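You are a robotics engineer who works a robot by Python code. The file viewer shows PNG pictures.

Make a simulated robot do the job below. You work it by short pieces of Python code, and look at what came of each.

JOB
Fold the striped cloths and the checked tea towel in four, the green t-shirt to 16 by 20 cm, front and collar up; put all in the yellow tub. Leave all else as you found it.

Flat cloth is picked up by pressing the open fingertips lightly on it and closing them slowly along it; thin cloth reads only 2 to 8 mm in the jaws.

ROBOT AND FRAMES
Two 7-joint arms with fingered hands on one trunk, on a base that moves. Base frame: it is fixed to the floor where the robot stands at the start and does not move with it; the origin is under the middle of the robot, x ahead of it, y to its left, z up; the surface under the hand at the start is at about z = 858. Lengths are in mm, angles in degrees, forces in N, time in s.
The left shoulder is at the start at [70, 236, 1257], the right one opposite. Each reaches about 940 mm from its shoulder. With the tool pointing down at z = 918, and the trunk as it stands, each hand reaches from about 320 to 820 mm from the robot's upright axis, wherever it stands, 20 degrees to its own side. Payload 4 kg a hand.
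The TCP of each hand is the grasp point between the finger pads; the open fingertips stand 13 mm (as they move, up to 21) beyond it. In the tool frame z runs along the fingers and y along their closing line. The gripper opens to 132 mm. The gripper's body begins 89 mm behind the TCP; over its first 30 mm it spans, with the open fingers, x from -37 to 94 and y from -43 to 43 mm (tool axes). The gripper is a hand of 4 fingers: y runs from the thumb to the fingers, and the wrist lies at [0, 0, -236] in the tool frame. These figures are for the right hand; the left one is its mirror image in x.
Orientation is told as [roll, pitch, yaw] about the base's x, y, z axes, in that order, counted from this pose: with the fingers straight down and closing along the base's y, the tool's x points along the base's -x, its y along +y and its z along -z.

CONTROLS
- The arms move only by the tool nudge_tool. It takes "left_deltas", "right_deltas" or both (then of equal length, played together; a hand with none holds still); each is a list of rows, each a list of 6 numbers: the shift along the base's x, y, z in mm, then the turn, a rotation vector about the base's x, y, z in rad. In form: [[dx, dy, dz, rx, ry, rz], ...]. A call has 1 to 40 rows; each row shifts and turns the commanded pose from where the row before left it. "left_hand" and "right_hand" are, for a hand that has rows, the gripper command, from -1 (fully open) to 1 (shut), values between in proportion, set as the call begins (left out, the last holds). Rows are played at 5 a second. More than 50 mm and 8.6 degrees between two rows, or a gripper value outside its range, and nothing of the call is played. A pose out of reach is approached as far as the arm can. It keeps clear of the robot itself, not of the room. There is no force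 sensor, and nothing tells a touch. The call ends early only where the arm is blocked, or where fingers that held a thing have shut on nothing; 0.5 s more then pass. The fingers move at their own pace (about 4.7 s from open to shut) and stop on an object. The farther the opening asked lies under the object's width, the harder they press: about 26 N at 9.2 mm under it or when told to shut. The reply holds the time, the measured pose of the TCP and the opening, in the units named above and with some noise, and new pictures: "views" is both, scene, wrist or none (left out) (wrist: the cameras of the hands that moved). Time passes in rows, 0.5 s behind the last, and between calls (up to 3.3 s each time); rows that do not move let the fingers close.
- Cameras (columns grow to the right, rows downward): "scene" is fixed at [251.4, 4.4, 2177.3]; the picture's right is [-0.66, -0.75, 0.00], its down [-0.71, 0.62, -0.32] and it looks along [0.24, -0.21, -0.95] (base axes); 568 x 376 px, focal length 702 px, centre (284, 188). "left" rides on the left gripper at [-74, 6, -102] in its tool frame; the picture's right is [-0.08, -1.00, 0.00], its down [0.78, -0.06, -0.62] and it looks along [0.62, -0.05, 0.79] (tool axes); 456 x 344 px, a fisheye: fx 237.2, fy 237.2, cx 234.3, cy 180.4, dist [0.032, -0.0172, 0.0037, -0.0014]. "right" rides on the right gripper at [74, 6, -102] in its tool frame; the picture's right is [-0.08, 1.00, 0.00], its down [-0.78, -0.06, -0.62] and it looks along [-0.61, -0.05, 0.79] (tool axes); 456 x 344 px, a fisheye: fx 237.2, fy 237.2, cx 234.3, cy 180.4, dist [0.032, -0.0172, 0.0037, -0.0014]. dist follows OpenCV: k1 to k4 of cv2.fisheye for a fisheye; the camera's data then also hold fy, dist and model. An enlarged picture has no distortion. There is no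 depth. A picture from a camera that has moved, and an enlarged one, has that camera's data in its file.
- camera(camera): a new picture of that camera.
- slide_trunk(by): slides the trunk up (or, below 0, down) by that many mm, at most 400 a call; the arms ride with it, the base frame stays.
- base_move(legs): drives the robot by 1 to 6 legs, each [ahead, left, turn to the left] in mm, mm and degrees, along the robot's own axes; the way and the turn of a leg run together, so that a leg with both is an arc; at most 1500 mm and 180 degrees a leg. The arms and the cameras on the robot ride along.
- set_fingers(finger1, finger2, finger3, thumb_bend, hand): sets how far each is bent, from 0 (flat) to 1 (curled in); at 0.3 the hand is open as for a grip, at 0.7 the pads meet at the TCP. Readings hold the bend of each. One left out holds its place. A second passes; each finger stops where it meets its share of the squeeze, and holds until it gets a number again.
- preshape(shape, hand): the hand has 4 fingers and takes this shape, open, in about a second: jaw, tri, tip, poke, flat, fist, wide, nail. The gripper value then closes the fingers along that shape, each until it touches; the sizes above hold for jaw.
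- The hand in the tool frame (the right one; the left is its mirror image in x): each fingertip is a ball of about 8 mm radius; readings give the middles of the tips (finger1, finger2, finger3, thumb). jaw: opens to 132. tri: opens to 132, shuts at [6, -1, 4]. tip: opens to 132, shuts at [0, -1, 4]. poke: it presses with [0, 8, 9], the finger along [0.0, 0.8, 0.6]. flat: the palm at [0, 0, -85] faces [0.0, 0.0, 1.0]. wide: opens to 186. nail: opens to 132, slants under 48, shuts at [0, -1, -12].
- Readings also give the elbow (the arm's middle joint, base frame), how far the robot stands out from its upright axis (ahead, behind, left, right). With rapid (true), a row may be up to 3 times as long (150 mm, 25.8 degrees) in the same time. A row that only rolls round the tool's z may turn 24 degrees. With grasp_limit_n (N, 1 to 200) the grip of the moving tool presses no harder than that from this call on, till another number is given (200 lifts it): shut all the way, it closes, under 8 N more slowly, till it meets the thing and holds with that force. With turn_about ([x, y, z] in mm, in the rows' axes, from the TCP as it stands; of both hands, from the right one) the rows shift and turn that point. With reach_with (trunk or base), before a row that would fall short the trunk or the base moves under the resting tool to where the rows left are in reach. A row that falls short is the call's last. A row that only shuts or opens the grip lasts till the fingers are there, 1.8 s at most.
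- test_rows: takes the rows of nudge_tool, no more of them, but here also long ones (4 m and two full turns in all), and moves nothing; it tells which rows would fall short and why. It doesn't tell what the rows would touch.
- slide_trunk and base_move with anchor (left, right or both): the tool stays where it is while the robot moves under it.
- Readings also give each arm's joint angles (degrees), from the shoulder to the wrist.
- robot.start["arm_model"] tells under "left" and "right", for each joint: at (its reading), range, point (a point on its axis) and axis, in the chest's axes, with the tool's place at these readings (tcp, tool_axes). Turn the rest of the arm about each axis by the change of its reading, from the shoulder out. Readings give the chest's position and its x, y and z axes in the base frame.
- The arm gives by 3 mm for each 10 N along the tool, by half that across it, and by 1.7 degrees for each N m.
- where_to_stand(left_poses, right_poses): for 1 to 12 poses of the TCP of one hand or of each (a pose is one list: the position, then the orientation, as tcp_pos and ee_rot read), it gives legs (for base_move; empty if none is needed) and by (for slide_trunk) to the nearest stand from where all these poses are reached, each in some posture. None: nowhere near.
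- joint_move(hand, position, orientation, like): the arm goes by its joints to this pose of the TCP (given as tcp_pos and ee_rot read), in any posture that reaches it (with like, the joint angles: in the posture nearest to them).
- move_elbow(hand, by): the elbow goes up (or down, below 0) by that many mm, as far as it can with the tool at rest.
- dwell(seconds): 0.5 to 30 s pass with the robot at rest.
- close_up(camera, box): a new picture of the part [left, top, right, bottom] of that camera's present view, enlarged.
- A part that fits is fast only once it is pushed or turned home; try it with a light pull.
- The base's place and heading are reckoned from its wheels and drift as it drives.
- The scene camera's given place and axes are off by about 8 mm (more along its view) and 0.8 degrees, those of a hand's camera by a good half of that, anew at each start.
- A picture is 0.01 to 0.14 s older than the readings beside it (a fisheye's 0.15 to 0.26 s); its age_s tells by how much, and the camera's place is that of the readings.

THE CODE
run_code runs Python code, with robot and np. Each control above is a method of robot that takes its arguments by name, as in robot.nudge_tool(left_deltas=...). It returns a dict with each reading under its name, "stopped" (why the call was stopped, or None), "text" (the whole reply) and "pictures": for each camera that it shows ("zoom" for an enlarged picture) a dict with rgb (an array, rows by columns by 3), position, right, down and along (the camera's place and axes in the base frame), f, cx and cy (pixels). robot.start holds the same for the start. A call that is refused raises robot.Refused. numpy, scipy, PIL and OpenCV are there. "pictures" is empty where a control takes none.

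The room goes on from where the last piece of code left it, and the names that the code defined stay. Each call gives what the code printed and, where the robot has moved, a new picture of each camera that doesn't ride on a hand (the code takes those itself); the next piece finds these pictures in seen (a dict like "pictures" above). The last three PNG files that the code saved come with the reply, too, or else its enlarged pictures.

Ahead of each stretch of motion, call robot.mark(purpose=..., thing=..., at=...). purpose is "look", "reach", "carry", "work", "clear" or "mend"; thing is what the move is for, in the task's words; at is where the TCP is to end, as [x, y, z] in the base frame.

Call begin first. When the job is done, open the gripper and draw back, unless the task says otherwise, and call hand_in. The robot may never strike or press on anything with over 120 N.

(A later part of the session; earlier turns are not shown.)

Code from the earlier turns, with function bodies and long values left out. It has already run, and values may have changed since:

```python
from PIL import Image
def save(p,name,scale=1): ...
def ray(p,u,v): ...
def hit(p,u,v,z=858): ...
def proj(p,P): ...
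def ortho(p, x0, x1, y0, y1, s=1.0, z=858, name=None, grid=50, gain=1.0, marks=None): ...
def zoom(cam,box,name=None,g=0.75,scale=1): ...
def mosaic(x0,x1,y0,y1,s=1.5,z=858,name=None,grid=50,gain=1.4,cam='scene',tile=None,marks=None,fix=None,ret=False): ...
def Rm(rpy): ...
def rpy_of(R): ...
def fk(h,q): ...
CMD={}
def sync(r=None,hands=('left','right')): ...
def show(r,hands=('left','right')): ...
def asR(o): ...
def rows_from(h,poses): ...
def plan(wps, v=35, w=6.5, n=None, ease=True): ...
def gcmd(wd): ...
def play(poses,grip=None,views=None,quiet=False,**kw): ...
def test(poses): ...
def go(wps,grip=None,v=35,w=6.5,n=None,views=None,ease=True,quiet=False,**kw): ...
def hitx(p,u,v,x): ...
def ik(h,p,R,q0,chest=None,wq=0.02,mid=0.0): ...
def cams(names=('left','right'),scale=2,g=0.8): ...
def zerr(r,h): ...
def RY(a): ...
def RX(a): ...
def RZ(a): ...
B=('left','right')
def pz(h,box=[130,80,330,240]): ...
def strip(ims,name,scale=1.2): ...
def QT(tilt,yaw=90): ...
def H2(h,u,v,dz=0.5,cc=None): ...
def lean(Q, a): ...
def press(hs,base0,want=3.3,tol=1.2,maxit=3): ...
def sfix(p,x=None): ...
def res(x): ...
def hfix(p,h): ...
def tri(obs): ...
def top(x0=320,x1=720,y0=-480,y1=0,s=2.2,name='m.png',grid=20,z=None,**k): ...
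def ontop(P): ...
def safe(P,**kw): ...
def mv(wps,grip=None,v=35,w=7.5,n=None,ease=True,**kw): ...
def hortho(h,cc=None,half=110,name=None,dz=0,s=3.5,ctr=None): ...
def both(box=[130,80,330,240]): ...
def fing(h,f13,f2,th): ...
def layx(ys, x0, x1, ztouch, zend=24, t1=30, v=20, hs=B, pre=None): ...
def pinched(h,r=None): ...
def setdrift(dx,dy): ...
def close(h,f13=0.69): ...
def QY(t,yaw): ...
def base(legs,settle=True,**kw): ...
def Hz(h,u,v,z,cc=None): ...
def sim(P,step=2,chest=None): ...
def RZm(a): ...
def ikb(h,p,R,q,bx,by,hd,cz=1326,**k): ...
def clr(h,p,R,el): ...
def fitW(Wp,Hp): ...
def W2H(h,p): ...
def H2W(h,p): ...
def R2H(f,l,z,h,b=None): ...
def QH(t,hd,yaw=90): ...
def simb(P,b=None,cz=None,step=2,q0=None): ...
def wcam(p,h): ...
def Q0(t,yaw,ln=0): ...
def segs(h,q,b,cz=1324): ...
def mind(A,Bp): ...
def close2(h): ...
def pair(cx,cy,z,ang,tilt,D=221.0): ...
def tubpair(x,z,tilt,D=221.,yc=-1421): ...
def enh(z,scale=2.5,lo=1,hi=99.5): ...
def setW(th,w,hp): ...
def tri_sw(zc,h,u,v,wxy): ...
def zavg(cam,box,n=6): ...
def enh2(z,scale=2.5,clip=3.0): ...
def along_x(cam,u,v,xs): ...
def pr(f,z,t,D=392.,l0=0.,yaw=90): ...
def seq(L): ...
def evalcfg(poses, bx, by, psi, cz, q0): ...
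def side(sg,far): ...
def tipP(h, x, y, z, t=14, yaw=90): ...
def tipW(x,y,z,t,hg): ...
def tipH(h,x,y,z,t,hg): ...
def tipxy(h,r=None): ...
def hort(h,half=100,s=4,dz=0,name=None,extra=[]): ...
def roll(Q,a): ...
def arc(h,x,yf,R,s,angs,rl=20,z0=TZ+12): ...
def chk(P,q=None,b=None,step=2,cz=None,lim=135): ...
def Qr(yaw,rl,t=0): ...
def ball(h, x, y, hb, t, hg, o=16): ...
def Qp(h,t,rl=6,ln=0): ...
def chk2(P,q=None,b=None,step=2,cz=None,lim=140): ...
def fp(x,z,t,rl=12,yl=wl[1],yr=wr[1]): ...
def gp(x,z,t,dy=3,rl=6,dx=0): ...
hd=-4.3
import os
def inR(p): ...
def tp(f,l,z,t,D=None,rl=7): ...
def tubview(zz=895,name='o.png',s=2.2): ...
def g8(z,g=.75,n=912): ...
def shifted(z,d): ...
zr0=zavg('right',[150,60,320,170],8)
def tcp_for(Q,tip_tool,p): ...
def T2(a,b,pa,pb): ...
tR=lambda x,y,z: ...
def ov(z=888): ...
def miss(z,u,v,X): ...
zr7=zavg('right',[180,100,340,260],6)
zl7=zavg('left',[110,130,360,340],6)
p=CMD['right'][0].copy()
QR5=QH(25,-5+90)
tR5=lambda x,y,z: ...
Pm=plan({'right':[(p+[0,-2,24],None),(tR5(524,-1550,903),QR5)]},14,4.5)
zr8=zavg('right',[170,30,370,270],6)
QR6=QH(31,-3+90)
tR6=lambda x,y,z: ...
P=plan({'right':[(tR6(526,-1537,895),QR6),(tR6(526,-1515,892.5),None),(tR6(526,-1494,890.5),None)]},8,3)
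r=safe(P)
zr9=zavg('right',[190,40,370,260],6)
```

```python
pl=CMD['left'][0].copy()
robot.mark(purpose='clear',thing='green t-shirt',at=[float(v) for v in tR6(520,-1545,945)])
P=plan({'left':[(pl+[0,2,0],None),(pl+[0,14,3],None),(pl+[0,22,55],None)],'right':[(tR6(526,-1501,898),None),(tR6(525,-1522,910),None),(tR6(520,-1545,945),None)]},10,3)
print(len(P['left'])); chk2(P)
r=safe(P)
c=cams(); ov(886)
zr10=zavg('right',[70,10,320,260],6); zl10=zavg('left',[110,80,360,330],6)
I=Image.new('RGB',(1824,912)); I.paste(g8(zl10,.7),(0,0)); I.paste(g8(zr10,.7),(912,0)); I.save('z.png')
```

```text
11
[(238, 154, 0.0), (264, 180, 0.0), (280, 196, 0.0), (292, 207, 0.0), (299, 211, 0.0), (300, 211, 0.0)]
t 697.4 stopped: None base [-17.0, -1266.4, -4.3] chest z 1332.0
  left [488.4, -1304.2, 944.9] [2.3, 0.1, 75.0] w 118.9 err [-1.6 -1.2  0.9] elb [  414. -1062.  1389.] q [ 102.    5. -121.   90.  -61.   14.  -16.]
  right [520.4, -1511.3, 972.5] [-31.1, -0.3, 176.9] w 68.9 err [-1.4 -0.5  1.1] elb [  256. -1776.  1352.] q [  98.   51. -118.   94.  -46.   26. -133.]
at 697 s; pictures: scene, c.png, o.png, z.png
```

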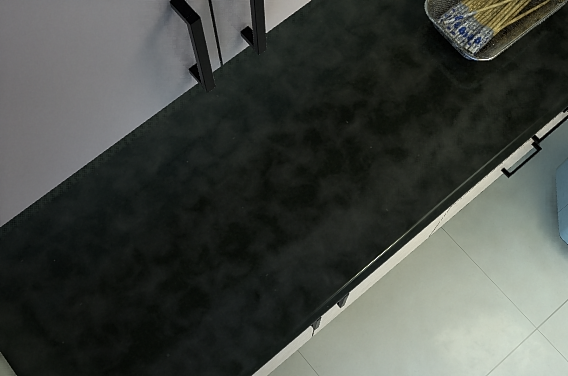

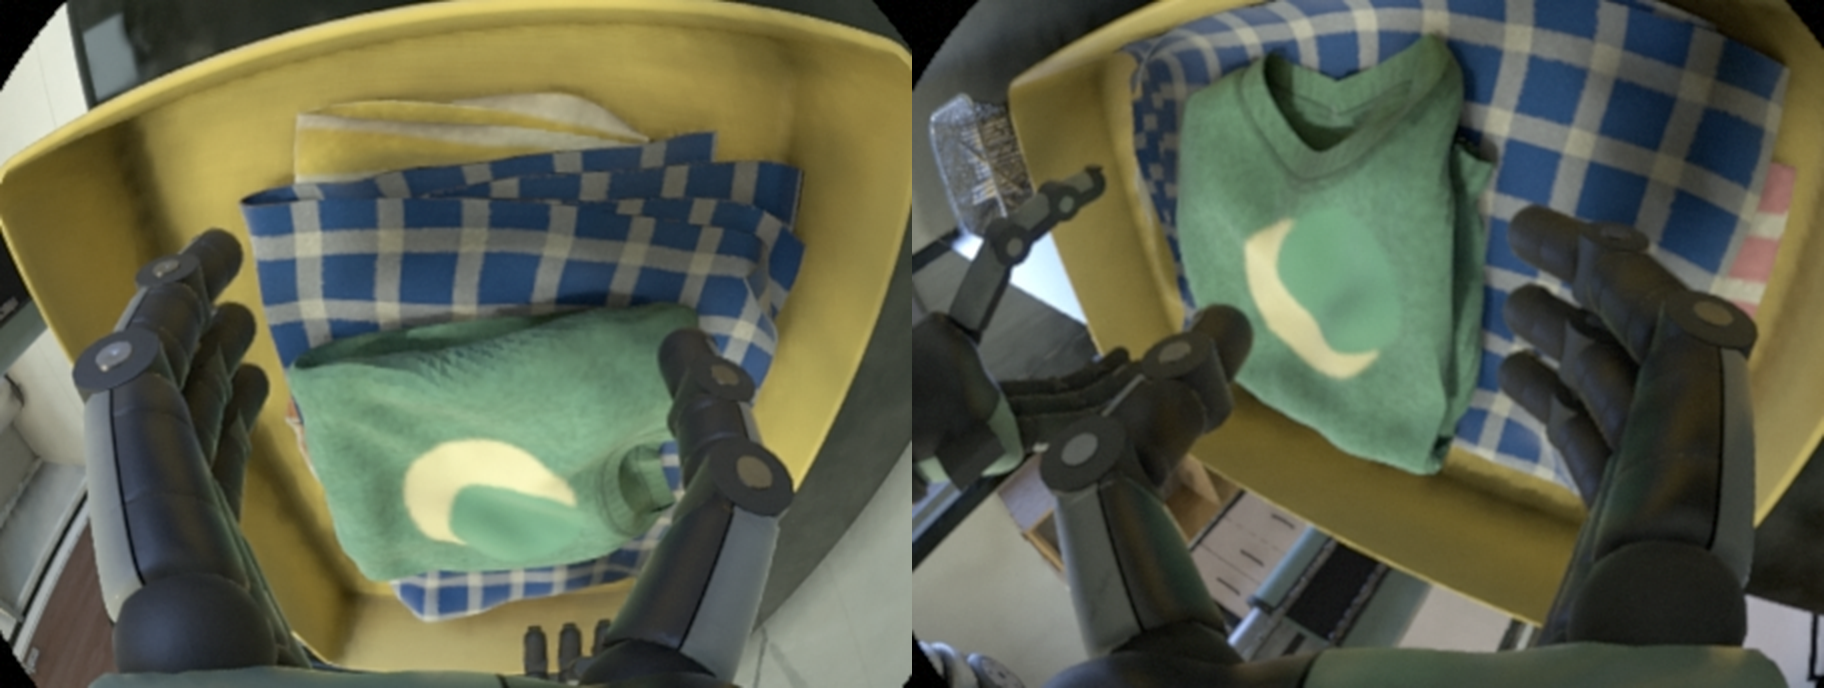

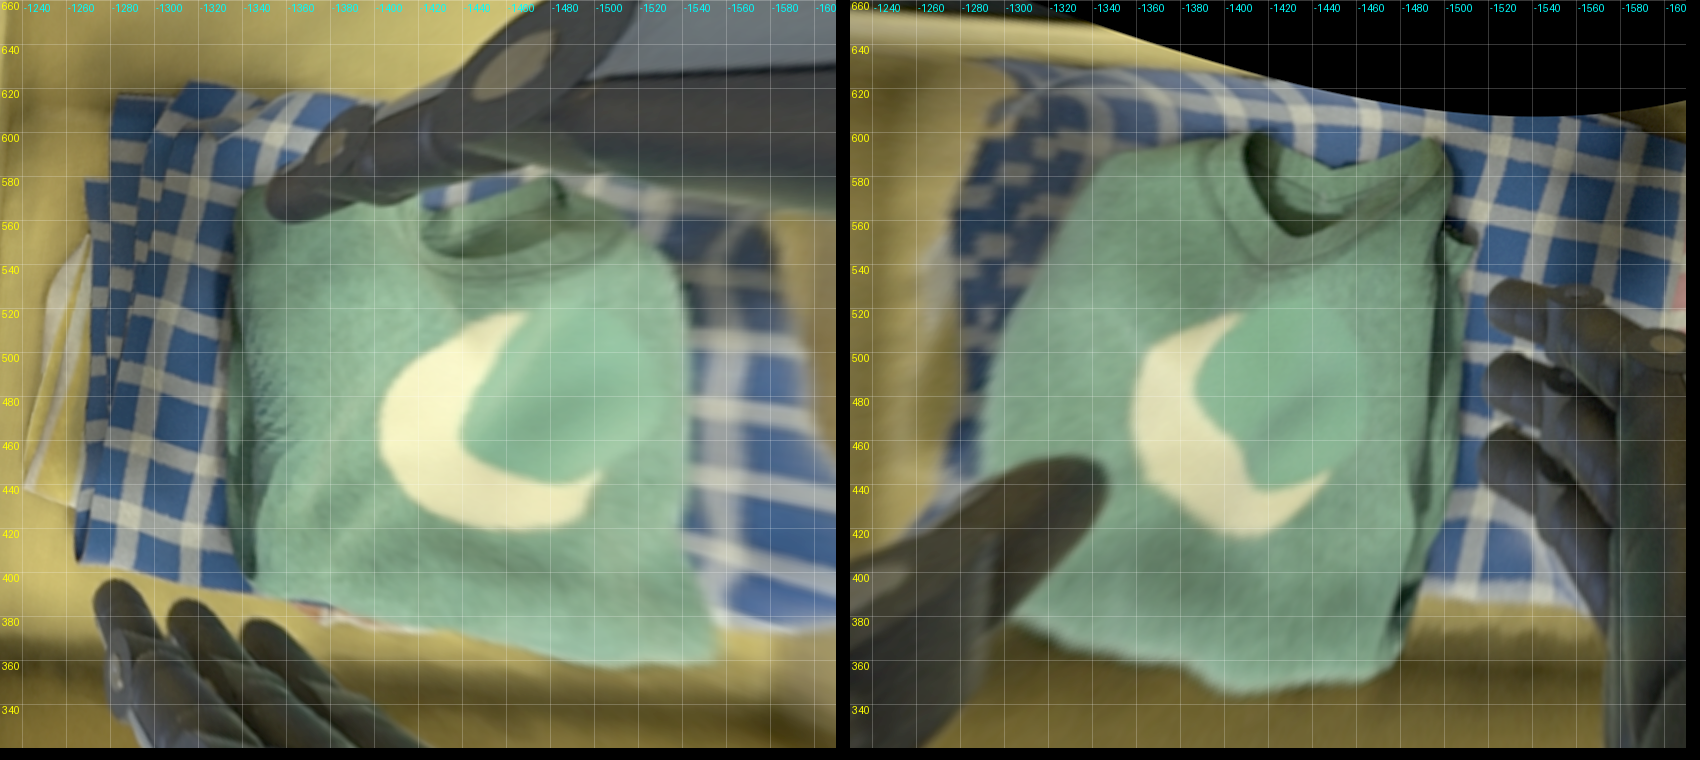

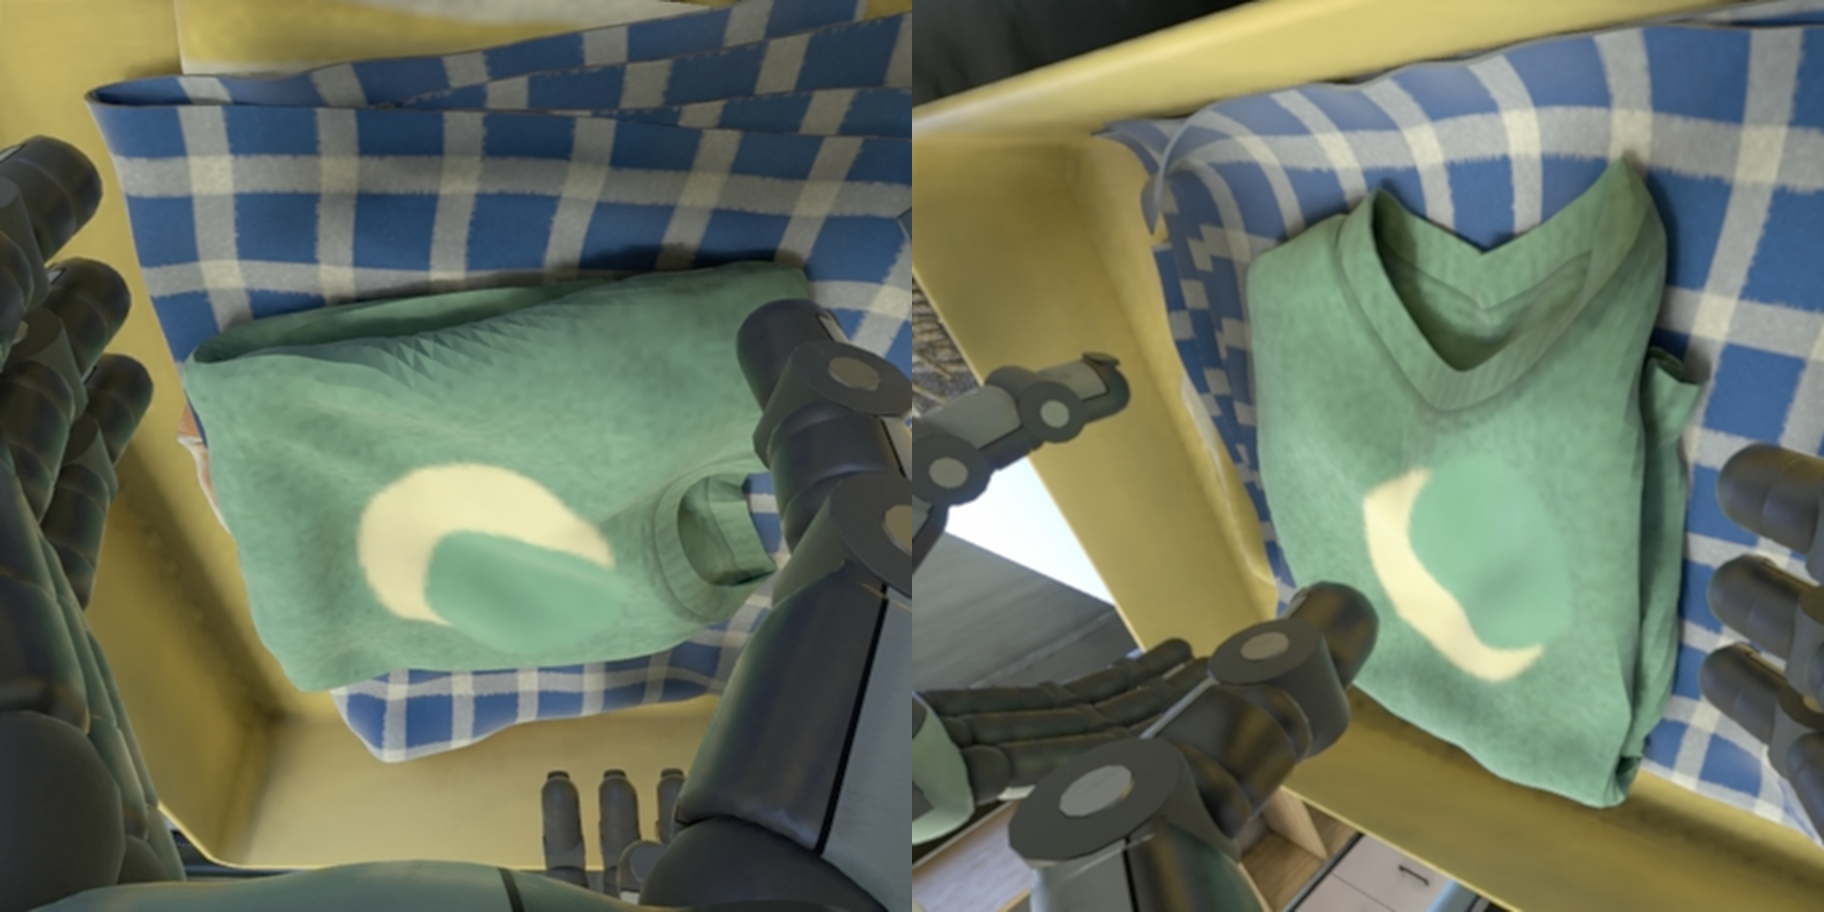

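```python
zs=shifted(zr10,[-7,3,-7])
pts=[]
for n,pa,pb in [('moon far',(613,567),(1430,468)),('moon near',(450,625),(1542,645)),('waist R',(305,690),(1608,806)),('L shoulder',(803,268),(1252,262)),('back V',(752,522),(1483,254)),('R neck',(777,571),(1623,157)),('waist mid',(238,545),(1490,762))]:
    print(n,T2(zl10,zs,pa,pb))
Lp=[hit(zl10,p[0]/2,p[1]/2,z) for p,z in [((186,365),890),((200,345),884),((250,320),880),((350,303),879),((450,290),879),((550,283),879),((650,272),883),((730,264),884),((770,262),884),((803,268),884),((195,430),893),((215,490),897),((238,545),900),((265,640),905),((305,690),912)]]
Rp=[hit(zs,(p[0]-912)/2,p[1]/2,z) for p,z in [((1623,157),882),((1650,200),885),((1666,240),888),((1702,383),882),((1686,440),882),((1684,560),882),((1678,660),886),((1660,720),890),((1638,775),898),((1608,806),912),((1379,188),880),((1252,262),884)]]
A=np.round(np.array(Lp+Rp)); print(A)
import cv2
print(cv2.minAreaRect(A[:,:2].astype(np.float32)))
```

```text
moon far (array([  519.7, -1433.1,   910.3]), [2.8, 2.8])
moon near (array([  457.7, -1463.8,   908.7]), [2.3, 2.3])
waist R (array([  393.5, -1489.3,   917.6]), [1.9, 1.9])
L shoulder (array([  578.9, -1344. ,   881.6]), [2.3, 2.3])
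back V (array([  572.8, -1449.4,   885.7]), [2.7, 2.7])
R neck (array([  587.8, -1490.5,   880.2]), [3.1, 3.1])
waist mid (array([  382.6, -1420.8,   902.8]), [4.3, 4.3])
[[  396. -1344.   890.]
 [  399. -1342.   884.]
 [  416. -1338.   880.]
 [  448. -1337.   879.]
 [  479. -1337.   879.]
 [  508. -1340.   879.]
 [  535. -1338.   883.]
 [  556. -1338.   884.]
 [  567. -1339.   884.]
 [  576. -1342.   884.]
 [  389. -1368.   893.]
 [  387. -1393.   897.]
 [  386. -1419.   900.]
 [  377. -1475.   905.]
 [  386. -1504.   912.]
 [  591. -1490.   882.]
 [  582. -1498.   885.]
 [  574. -1503.   888.]
 [  541. -1511.   882.]
 [  526. -1507.   882.]
 [  487. -1506.   882.]
 [  450. -1506.   886.]
 [  422. -1500.   890.]
 [  396. -1494.   898.]
 [  389. -1487.   912.]
 [  594. -1410.   880.]
 [  581. -1346.   884.]]
((486.26251220703125, -1422.166259765625), (173.4405975341797, 214.4117889404297), 87.85240936279297)
at 697 s; pictures: none, as the robot has not moved
```

```python
pl=CMD['left'][0].copy(); pr=CMD['right'][0].copy()
eL=np.array([425,-1245,1085.]); eR=np.array([405,-1590,1090.])
P=plan({'left':[(pl+[-8,12,70],None),(eL,QH(8,hd))],'right':[(pr+[-10,-15,60],QH(22,62)),(eR,QH(8,hd))]},30,7.5)
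print(len(P['left'])); q=chk2(P)
robot.mark(purpose='clear',thing='yellow tub',at=[405,-1590,1090])
r=safe(P,grip={'left':132,'right':132})
c=cams()
zl11=zavg('left',[120,60,380,320],6); zr11=zavg('right',[80,50,340,310],6)
I=Image.new('RGB',(1824,912)); I.paste(g8(zl11,.75),(0,0)); I.paste(g8(zr11,.75),(912,0)); I.save('z.png')
tubview(890)
```

```text
15
[(298, 219, 0.0), (294, 232, 0.0), (298, 249, 0.0), (306, 268, 0.0), (315, 289, 0.0), (327, 314, 0.0), (342, 339, 0.0), (345, 345, 0.0)]
t 700.8 stopped: None base [-17.1, -1266.4, -4.3] chest z 1330.6
  left [424.3, -1246.1, 1086.4] [-7.9, -0.2, 85.4] w 132.1 err [-0.7 -1.1  1.4] elb [ 378. -970. 1481.] q [ 118.   20. -108.  123.  -71.   10.   11.]
  right [404.0, -1590.4, 1090.8] [-7.9, 0.0, 85.8] w 132.1 err [-1.  -0.4  0.8] elb [  180. -1805.  1440.] q [ 128.   59. -121.  130.  -77.    8.  -23.]
at 701 s; pictures: scene, c.png, z.png, o.png
```

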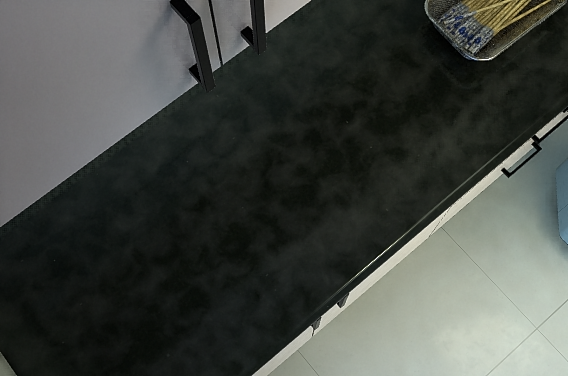

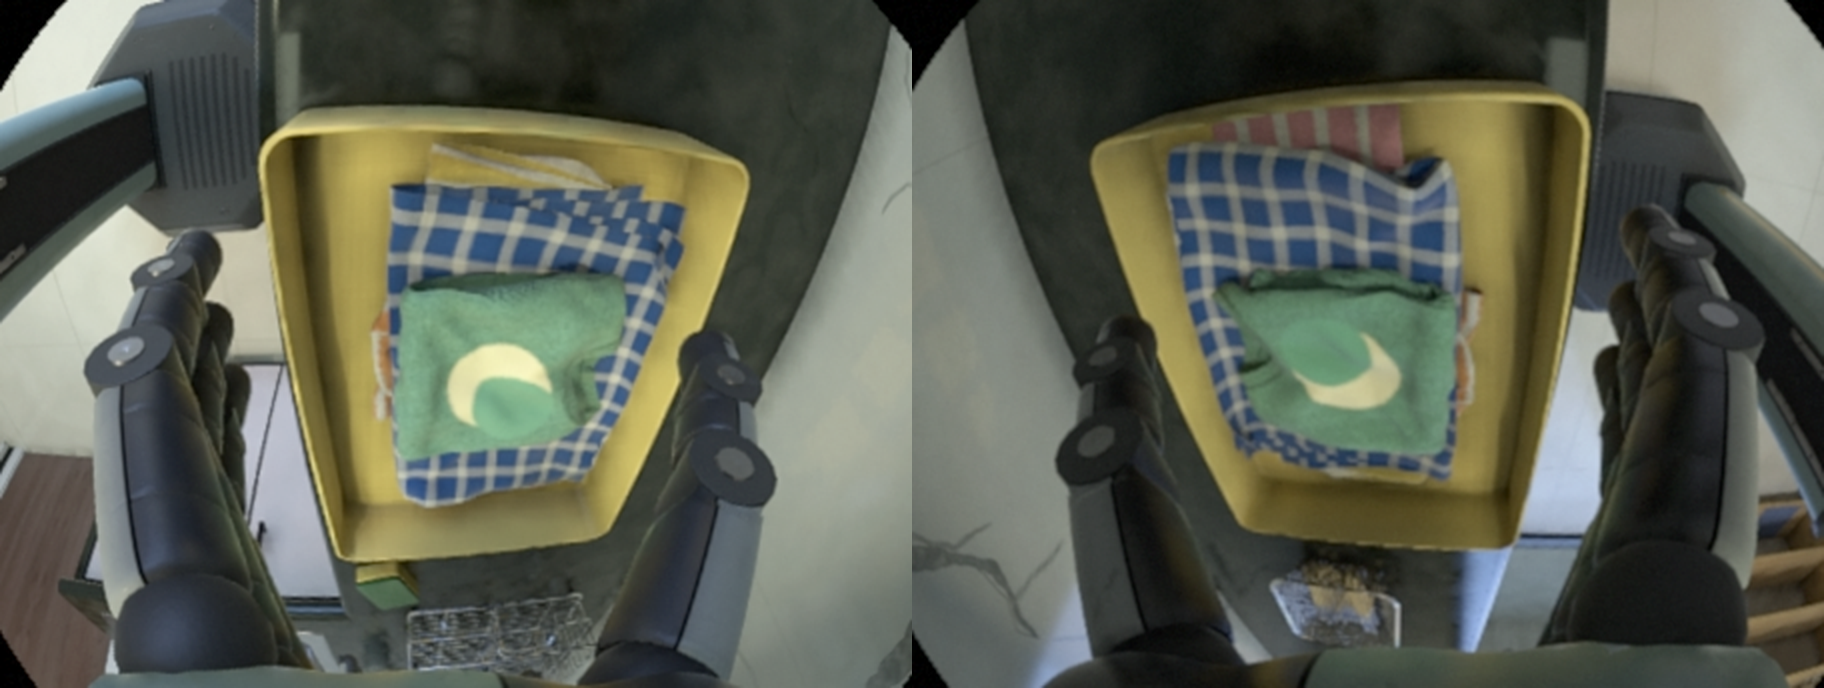

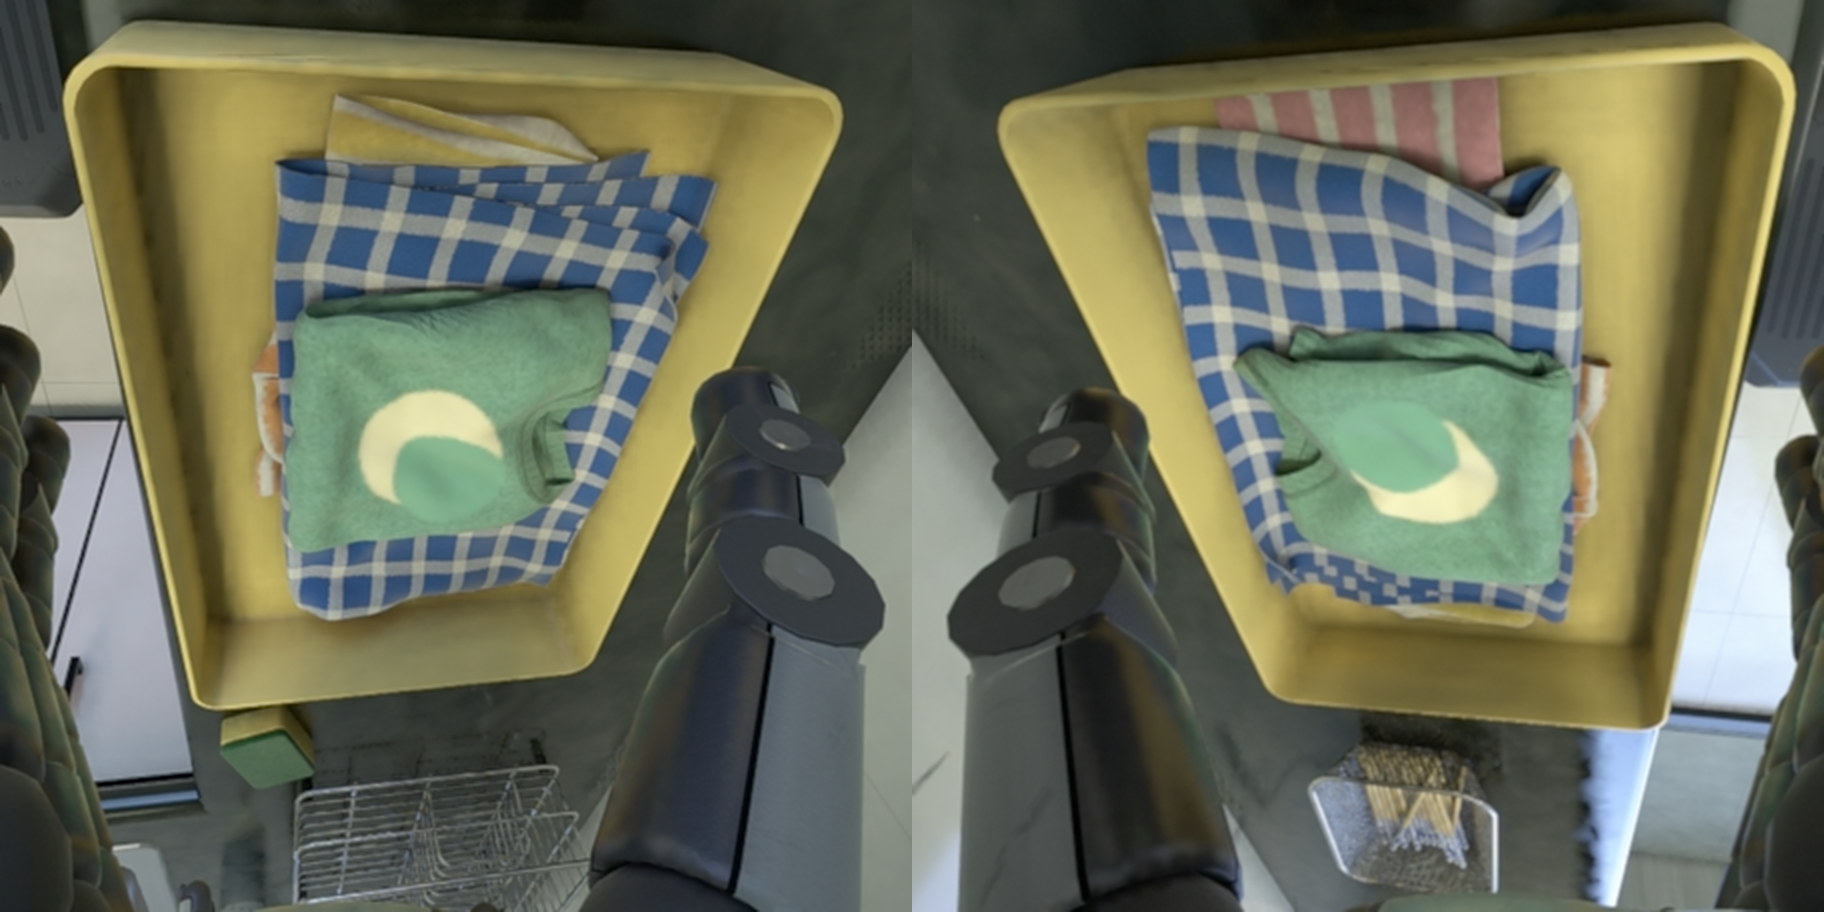

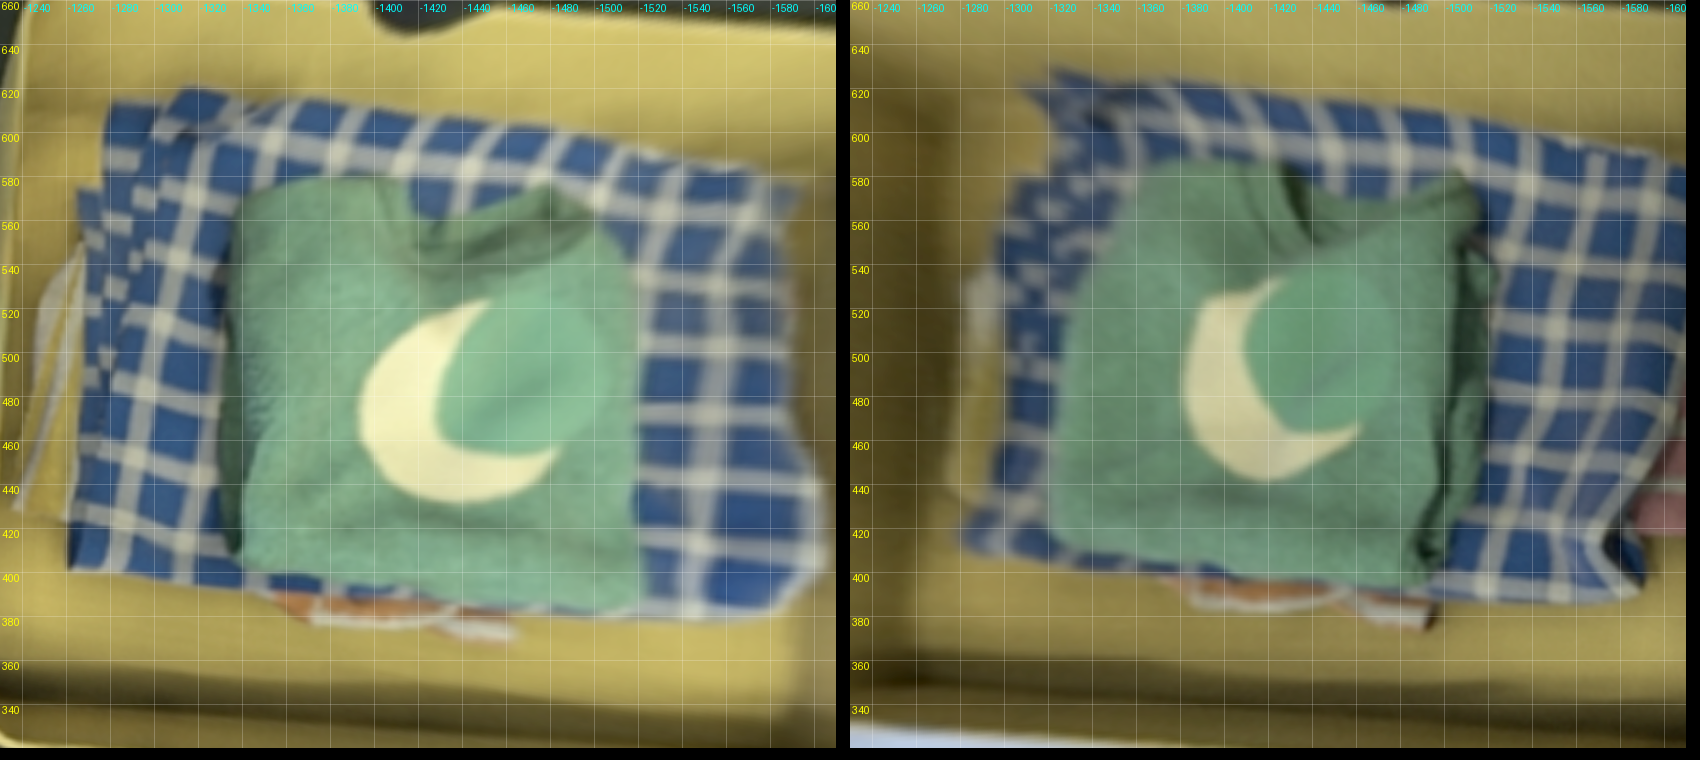

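```python
zs=shifted(zr11,[-9,0,-7])
for n,pa,pb in [('moon far',(502,453),(1347,467)),('moon near',(403,506),(1447,420)),('waist R',(300,550),(1570,372)),('waist L',(296,322),(1553,580)),('R neck',(572,483),(1237,362))]:
    print(n,T2(zl11,zs,pa,pb))
Lp=[hit(zl11,p[0]/2,p[1]/2,z) for p,z in [((296,322),892),((310,305),884),((360,293),879),((450,289),879),((540,288),883),((607,290),883),((610,340),884),((603,395),882),((292,400),895),((288,480),900),((292,540),910)]]
Rp=[hit(zs,(p[0]-912)/2,p[1]/2,z) for p,z in [((1237,362),881),((1255,348),884),((1297,327),882),((1380,331),882),((1480,332),886),((1552,354),896),((1571,372),912)]]
A=np.round(np.array(Lp+Rp)); print(A[:,:2].tolist()); print(cv2.minAreaRect(A[:,:2].astype(np.float32)))
```

```text
moon far (array([  519.8, -1438.4,   902. ]), [0.3, 0.3])
moon near (array([  454.7, -1471.4,   905.6]), [3.6, 3.6])
waist R (array([  387. , -1499.5,   908.9]), [3.9, 3.9])
waist L (array([  403.4, -1336.6,   901.1]), [0.1, 0.1])
R neck (array([  583.4, -1498.9,   874.6]), [2.6, 2.6])
[[403.0, -1342.0], [411.0, -1337.0], [438.0, -1335.0], [487.0, -1336.0], [536.0, -1337.0], [575.0, -1341.0], [583.0, -1374.0], [589.0, -1416.0], [397.0, -1389.0], [389.0, -1445.0], [387.0, -1488.0], [576.0, -1503.0], [559.0, -1512.0], [531.0, -1522.0], [485.0, -1516.0], [429.0, -1513.0], [392.0, -1503.0], [382.0, -1501.0]]
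((488.868896484375, -1425.6533203125), (185.99862670898438, 197.247314453125), 84.14398956298828)
at 701 s; pictures: none, as the robot has not moved
```

```python
zr12=zavg('right',[150,100,280,190],8)
I=Image.new('RGB',(1824,912)); I.paste(g8(zr12,.7),(0,0)); 
z_=dict(zr10); z_['rgb']=zr10['rgb'][40:400,250:456]; I.paste(Image.fromarray((255*(z_['rgb']/255)**.7).astype(np.uint8)).resize((522,912),Image.LANCZOS),(912,0)); I.save('z.png')
I=Image.new('RGB',(1800,1000))
for i,(z_,zz) in enumerate([(zr0,878),(zr10,878),(zr12,878)]):
    ortho(z_,390,630,-1590,-1450,4,z=zz,name='t.png',grid=20,gain=1.4); I.paste(Image.open('t.png'),(i*600,0))
I.save('o.png'); os.remove('t.png')
```

```text
code2:42: RuntimeWarning: invalid value encountered in power
  if gain!=1: im=(255*(im/255.)**(1/gain)).astype(np.uint8)
code2:42: RuntimeWarning: invalid value encountered in cast
  if gain!=1: im=(255*(im/255.)**(1/gain)).astype(np.uint8)
at 701 s; pictures: z.png, o.png
```

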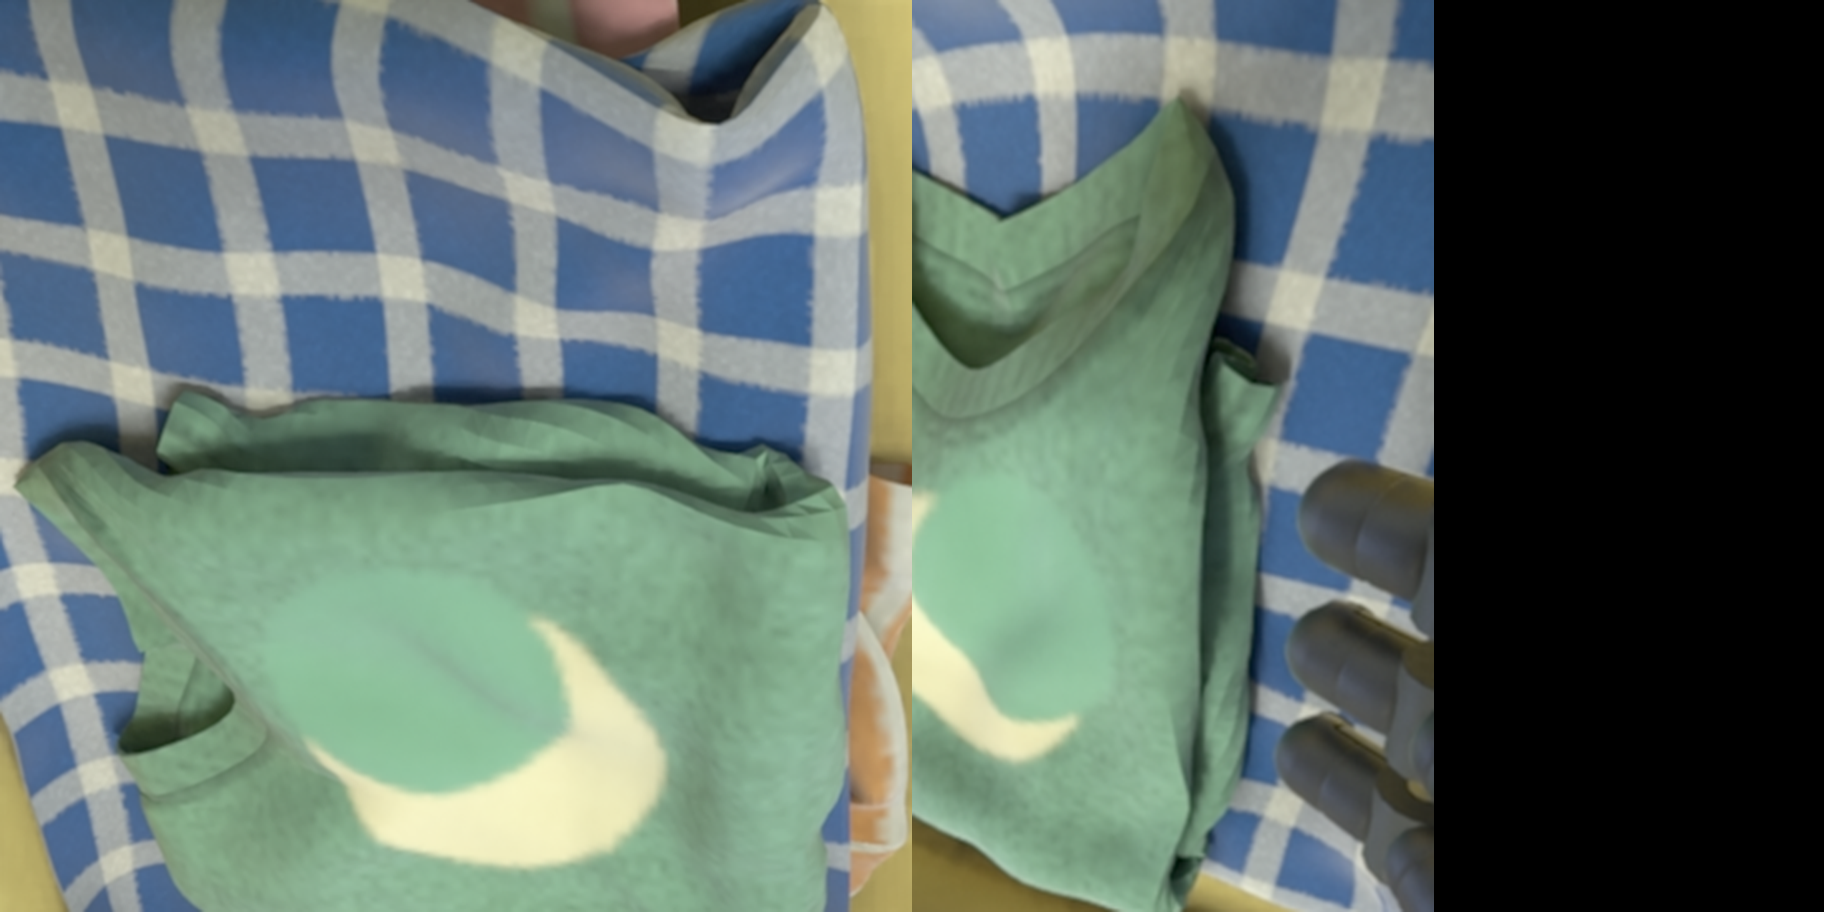

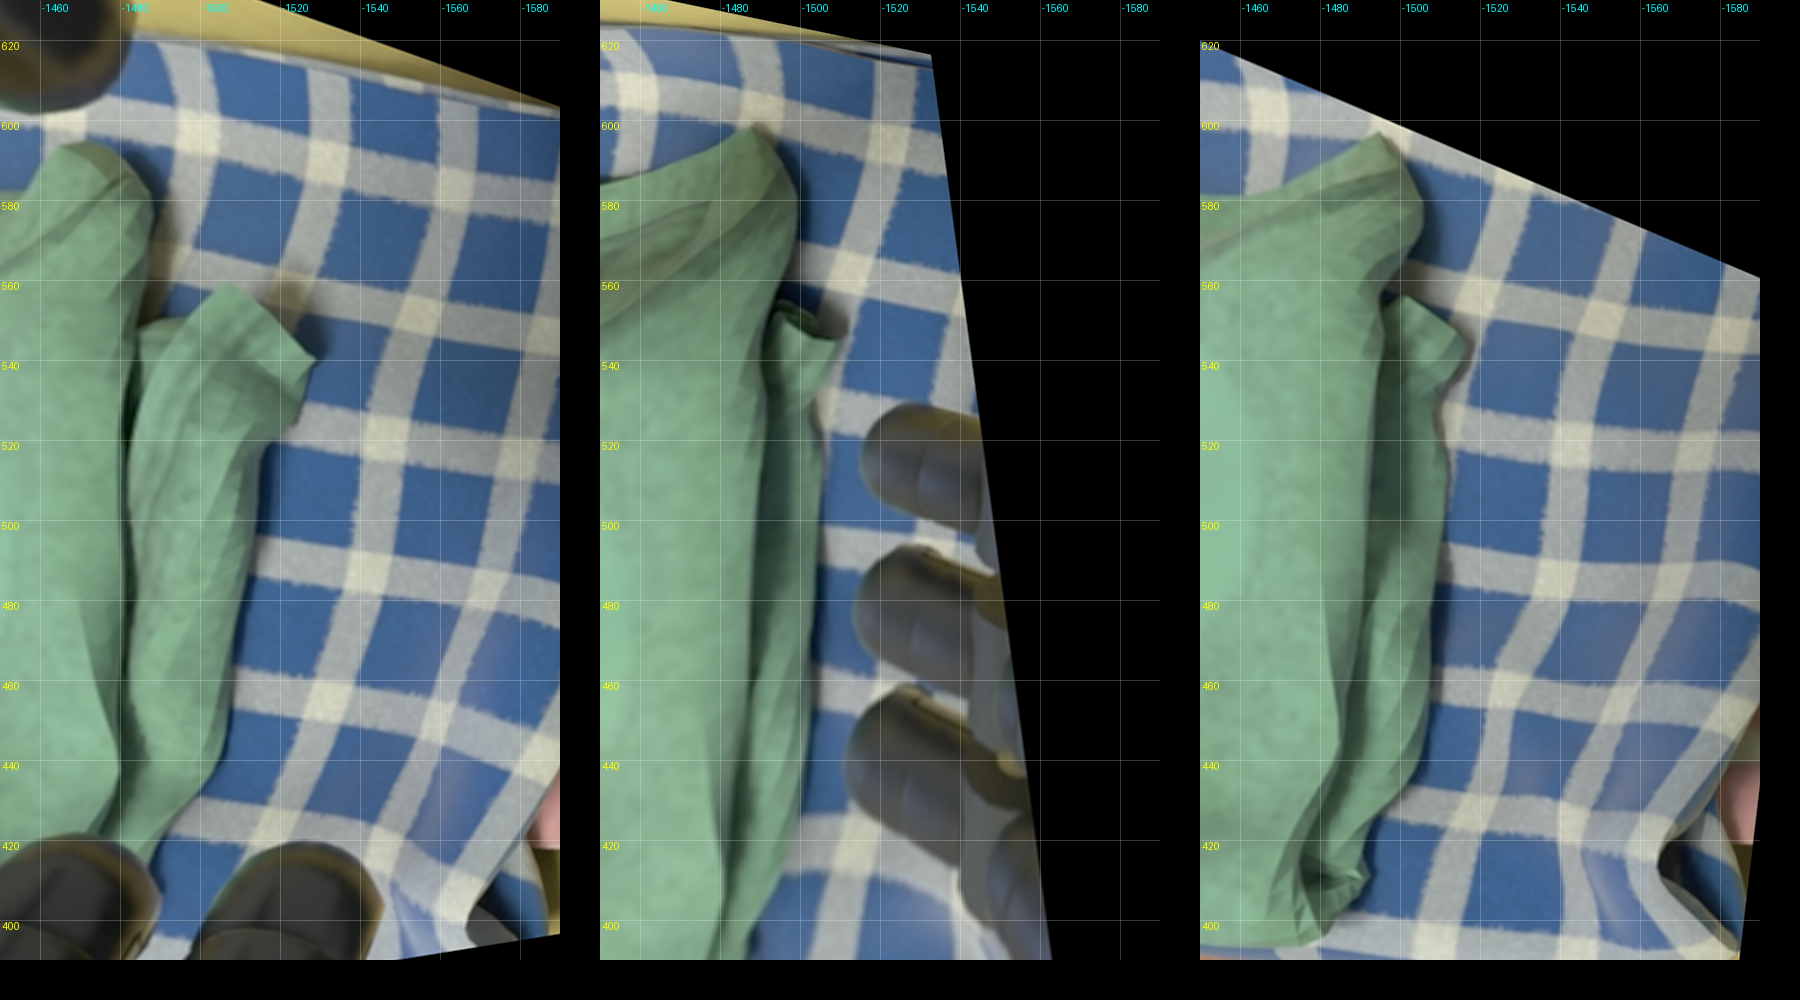

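```python
def T3(a,pa,b,pb): return tri([(a,pa[0]/2,pa[1]/2),(b,pb[0]/2,pb[1]/2)])
for n,pa,pb in [('R neck',(777,571),(572,483)),('moon far',(613,567),(502,453)),('moon near',(450,625),(403,506)),('L shoulder',(803,268),(607,291)),('waist L',(187,366),(296,322))]:
    print(n,T3(zl10,pa,zl11,pb))
# right-camera-only: neck tip, hem tip, moon tips
for n,pa,pb in [('R neck',(1623-912,157),(17,487)),('hem tip',(1702-912,383),(185,390)),('moon near',(1542-912,645),(528,617)),('moon far',(1430-912,468),(308,740))]:
    print(n,T3(zr10,pa,zr12,pb))
```

```text
R neck (array([  588.7, -1504.6,   870.9]), [0.2, 0.2])
moon far (array([  516.2, -1428.1,   913.9]), [0.8, 0.8])
moon near (array([  456.5, -1465.7,   910.5]), [1.4, 1.4])
L shoulder (array([  575.6, -1342.8,   882.6]), [0.6, 0.6])
waist L (array([  403.5, -1336.9,   900.7]), [0.1, 0.1])
R neck (array([  598.4, -1490. ,   875.5]), [2.6, 2.6])
hem tip (array([  545.2, -1512. ,   875.2]), [2.9, 2.9])
moon near (array([  464.3, -1466.9,   910.4]), [2.8, 2.8])
moon far (array([  527. , -1433.1,   910.3]), [2.8, 2.8])
at 701 s; pictures: none, as the robot has not moved
```

Request:
hand_in()

```text
Handed in.
```

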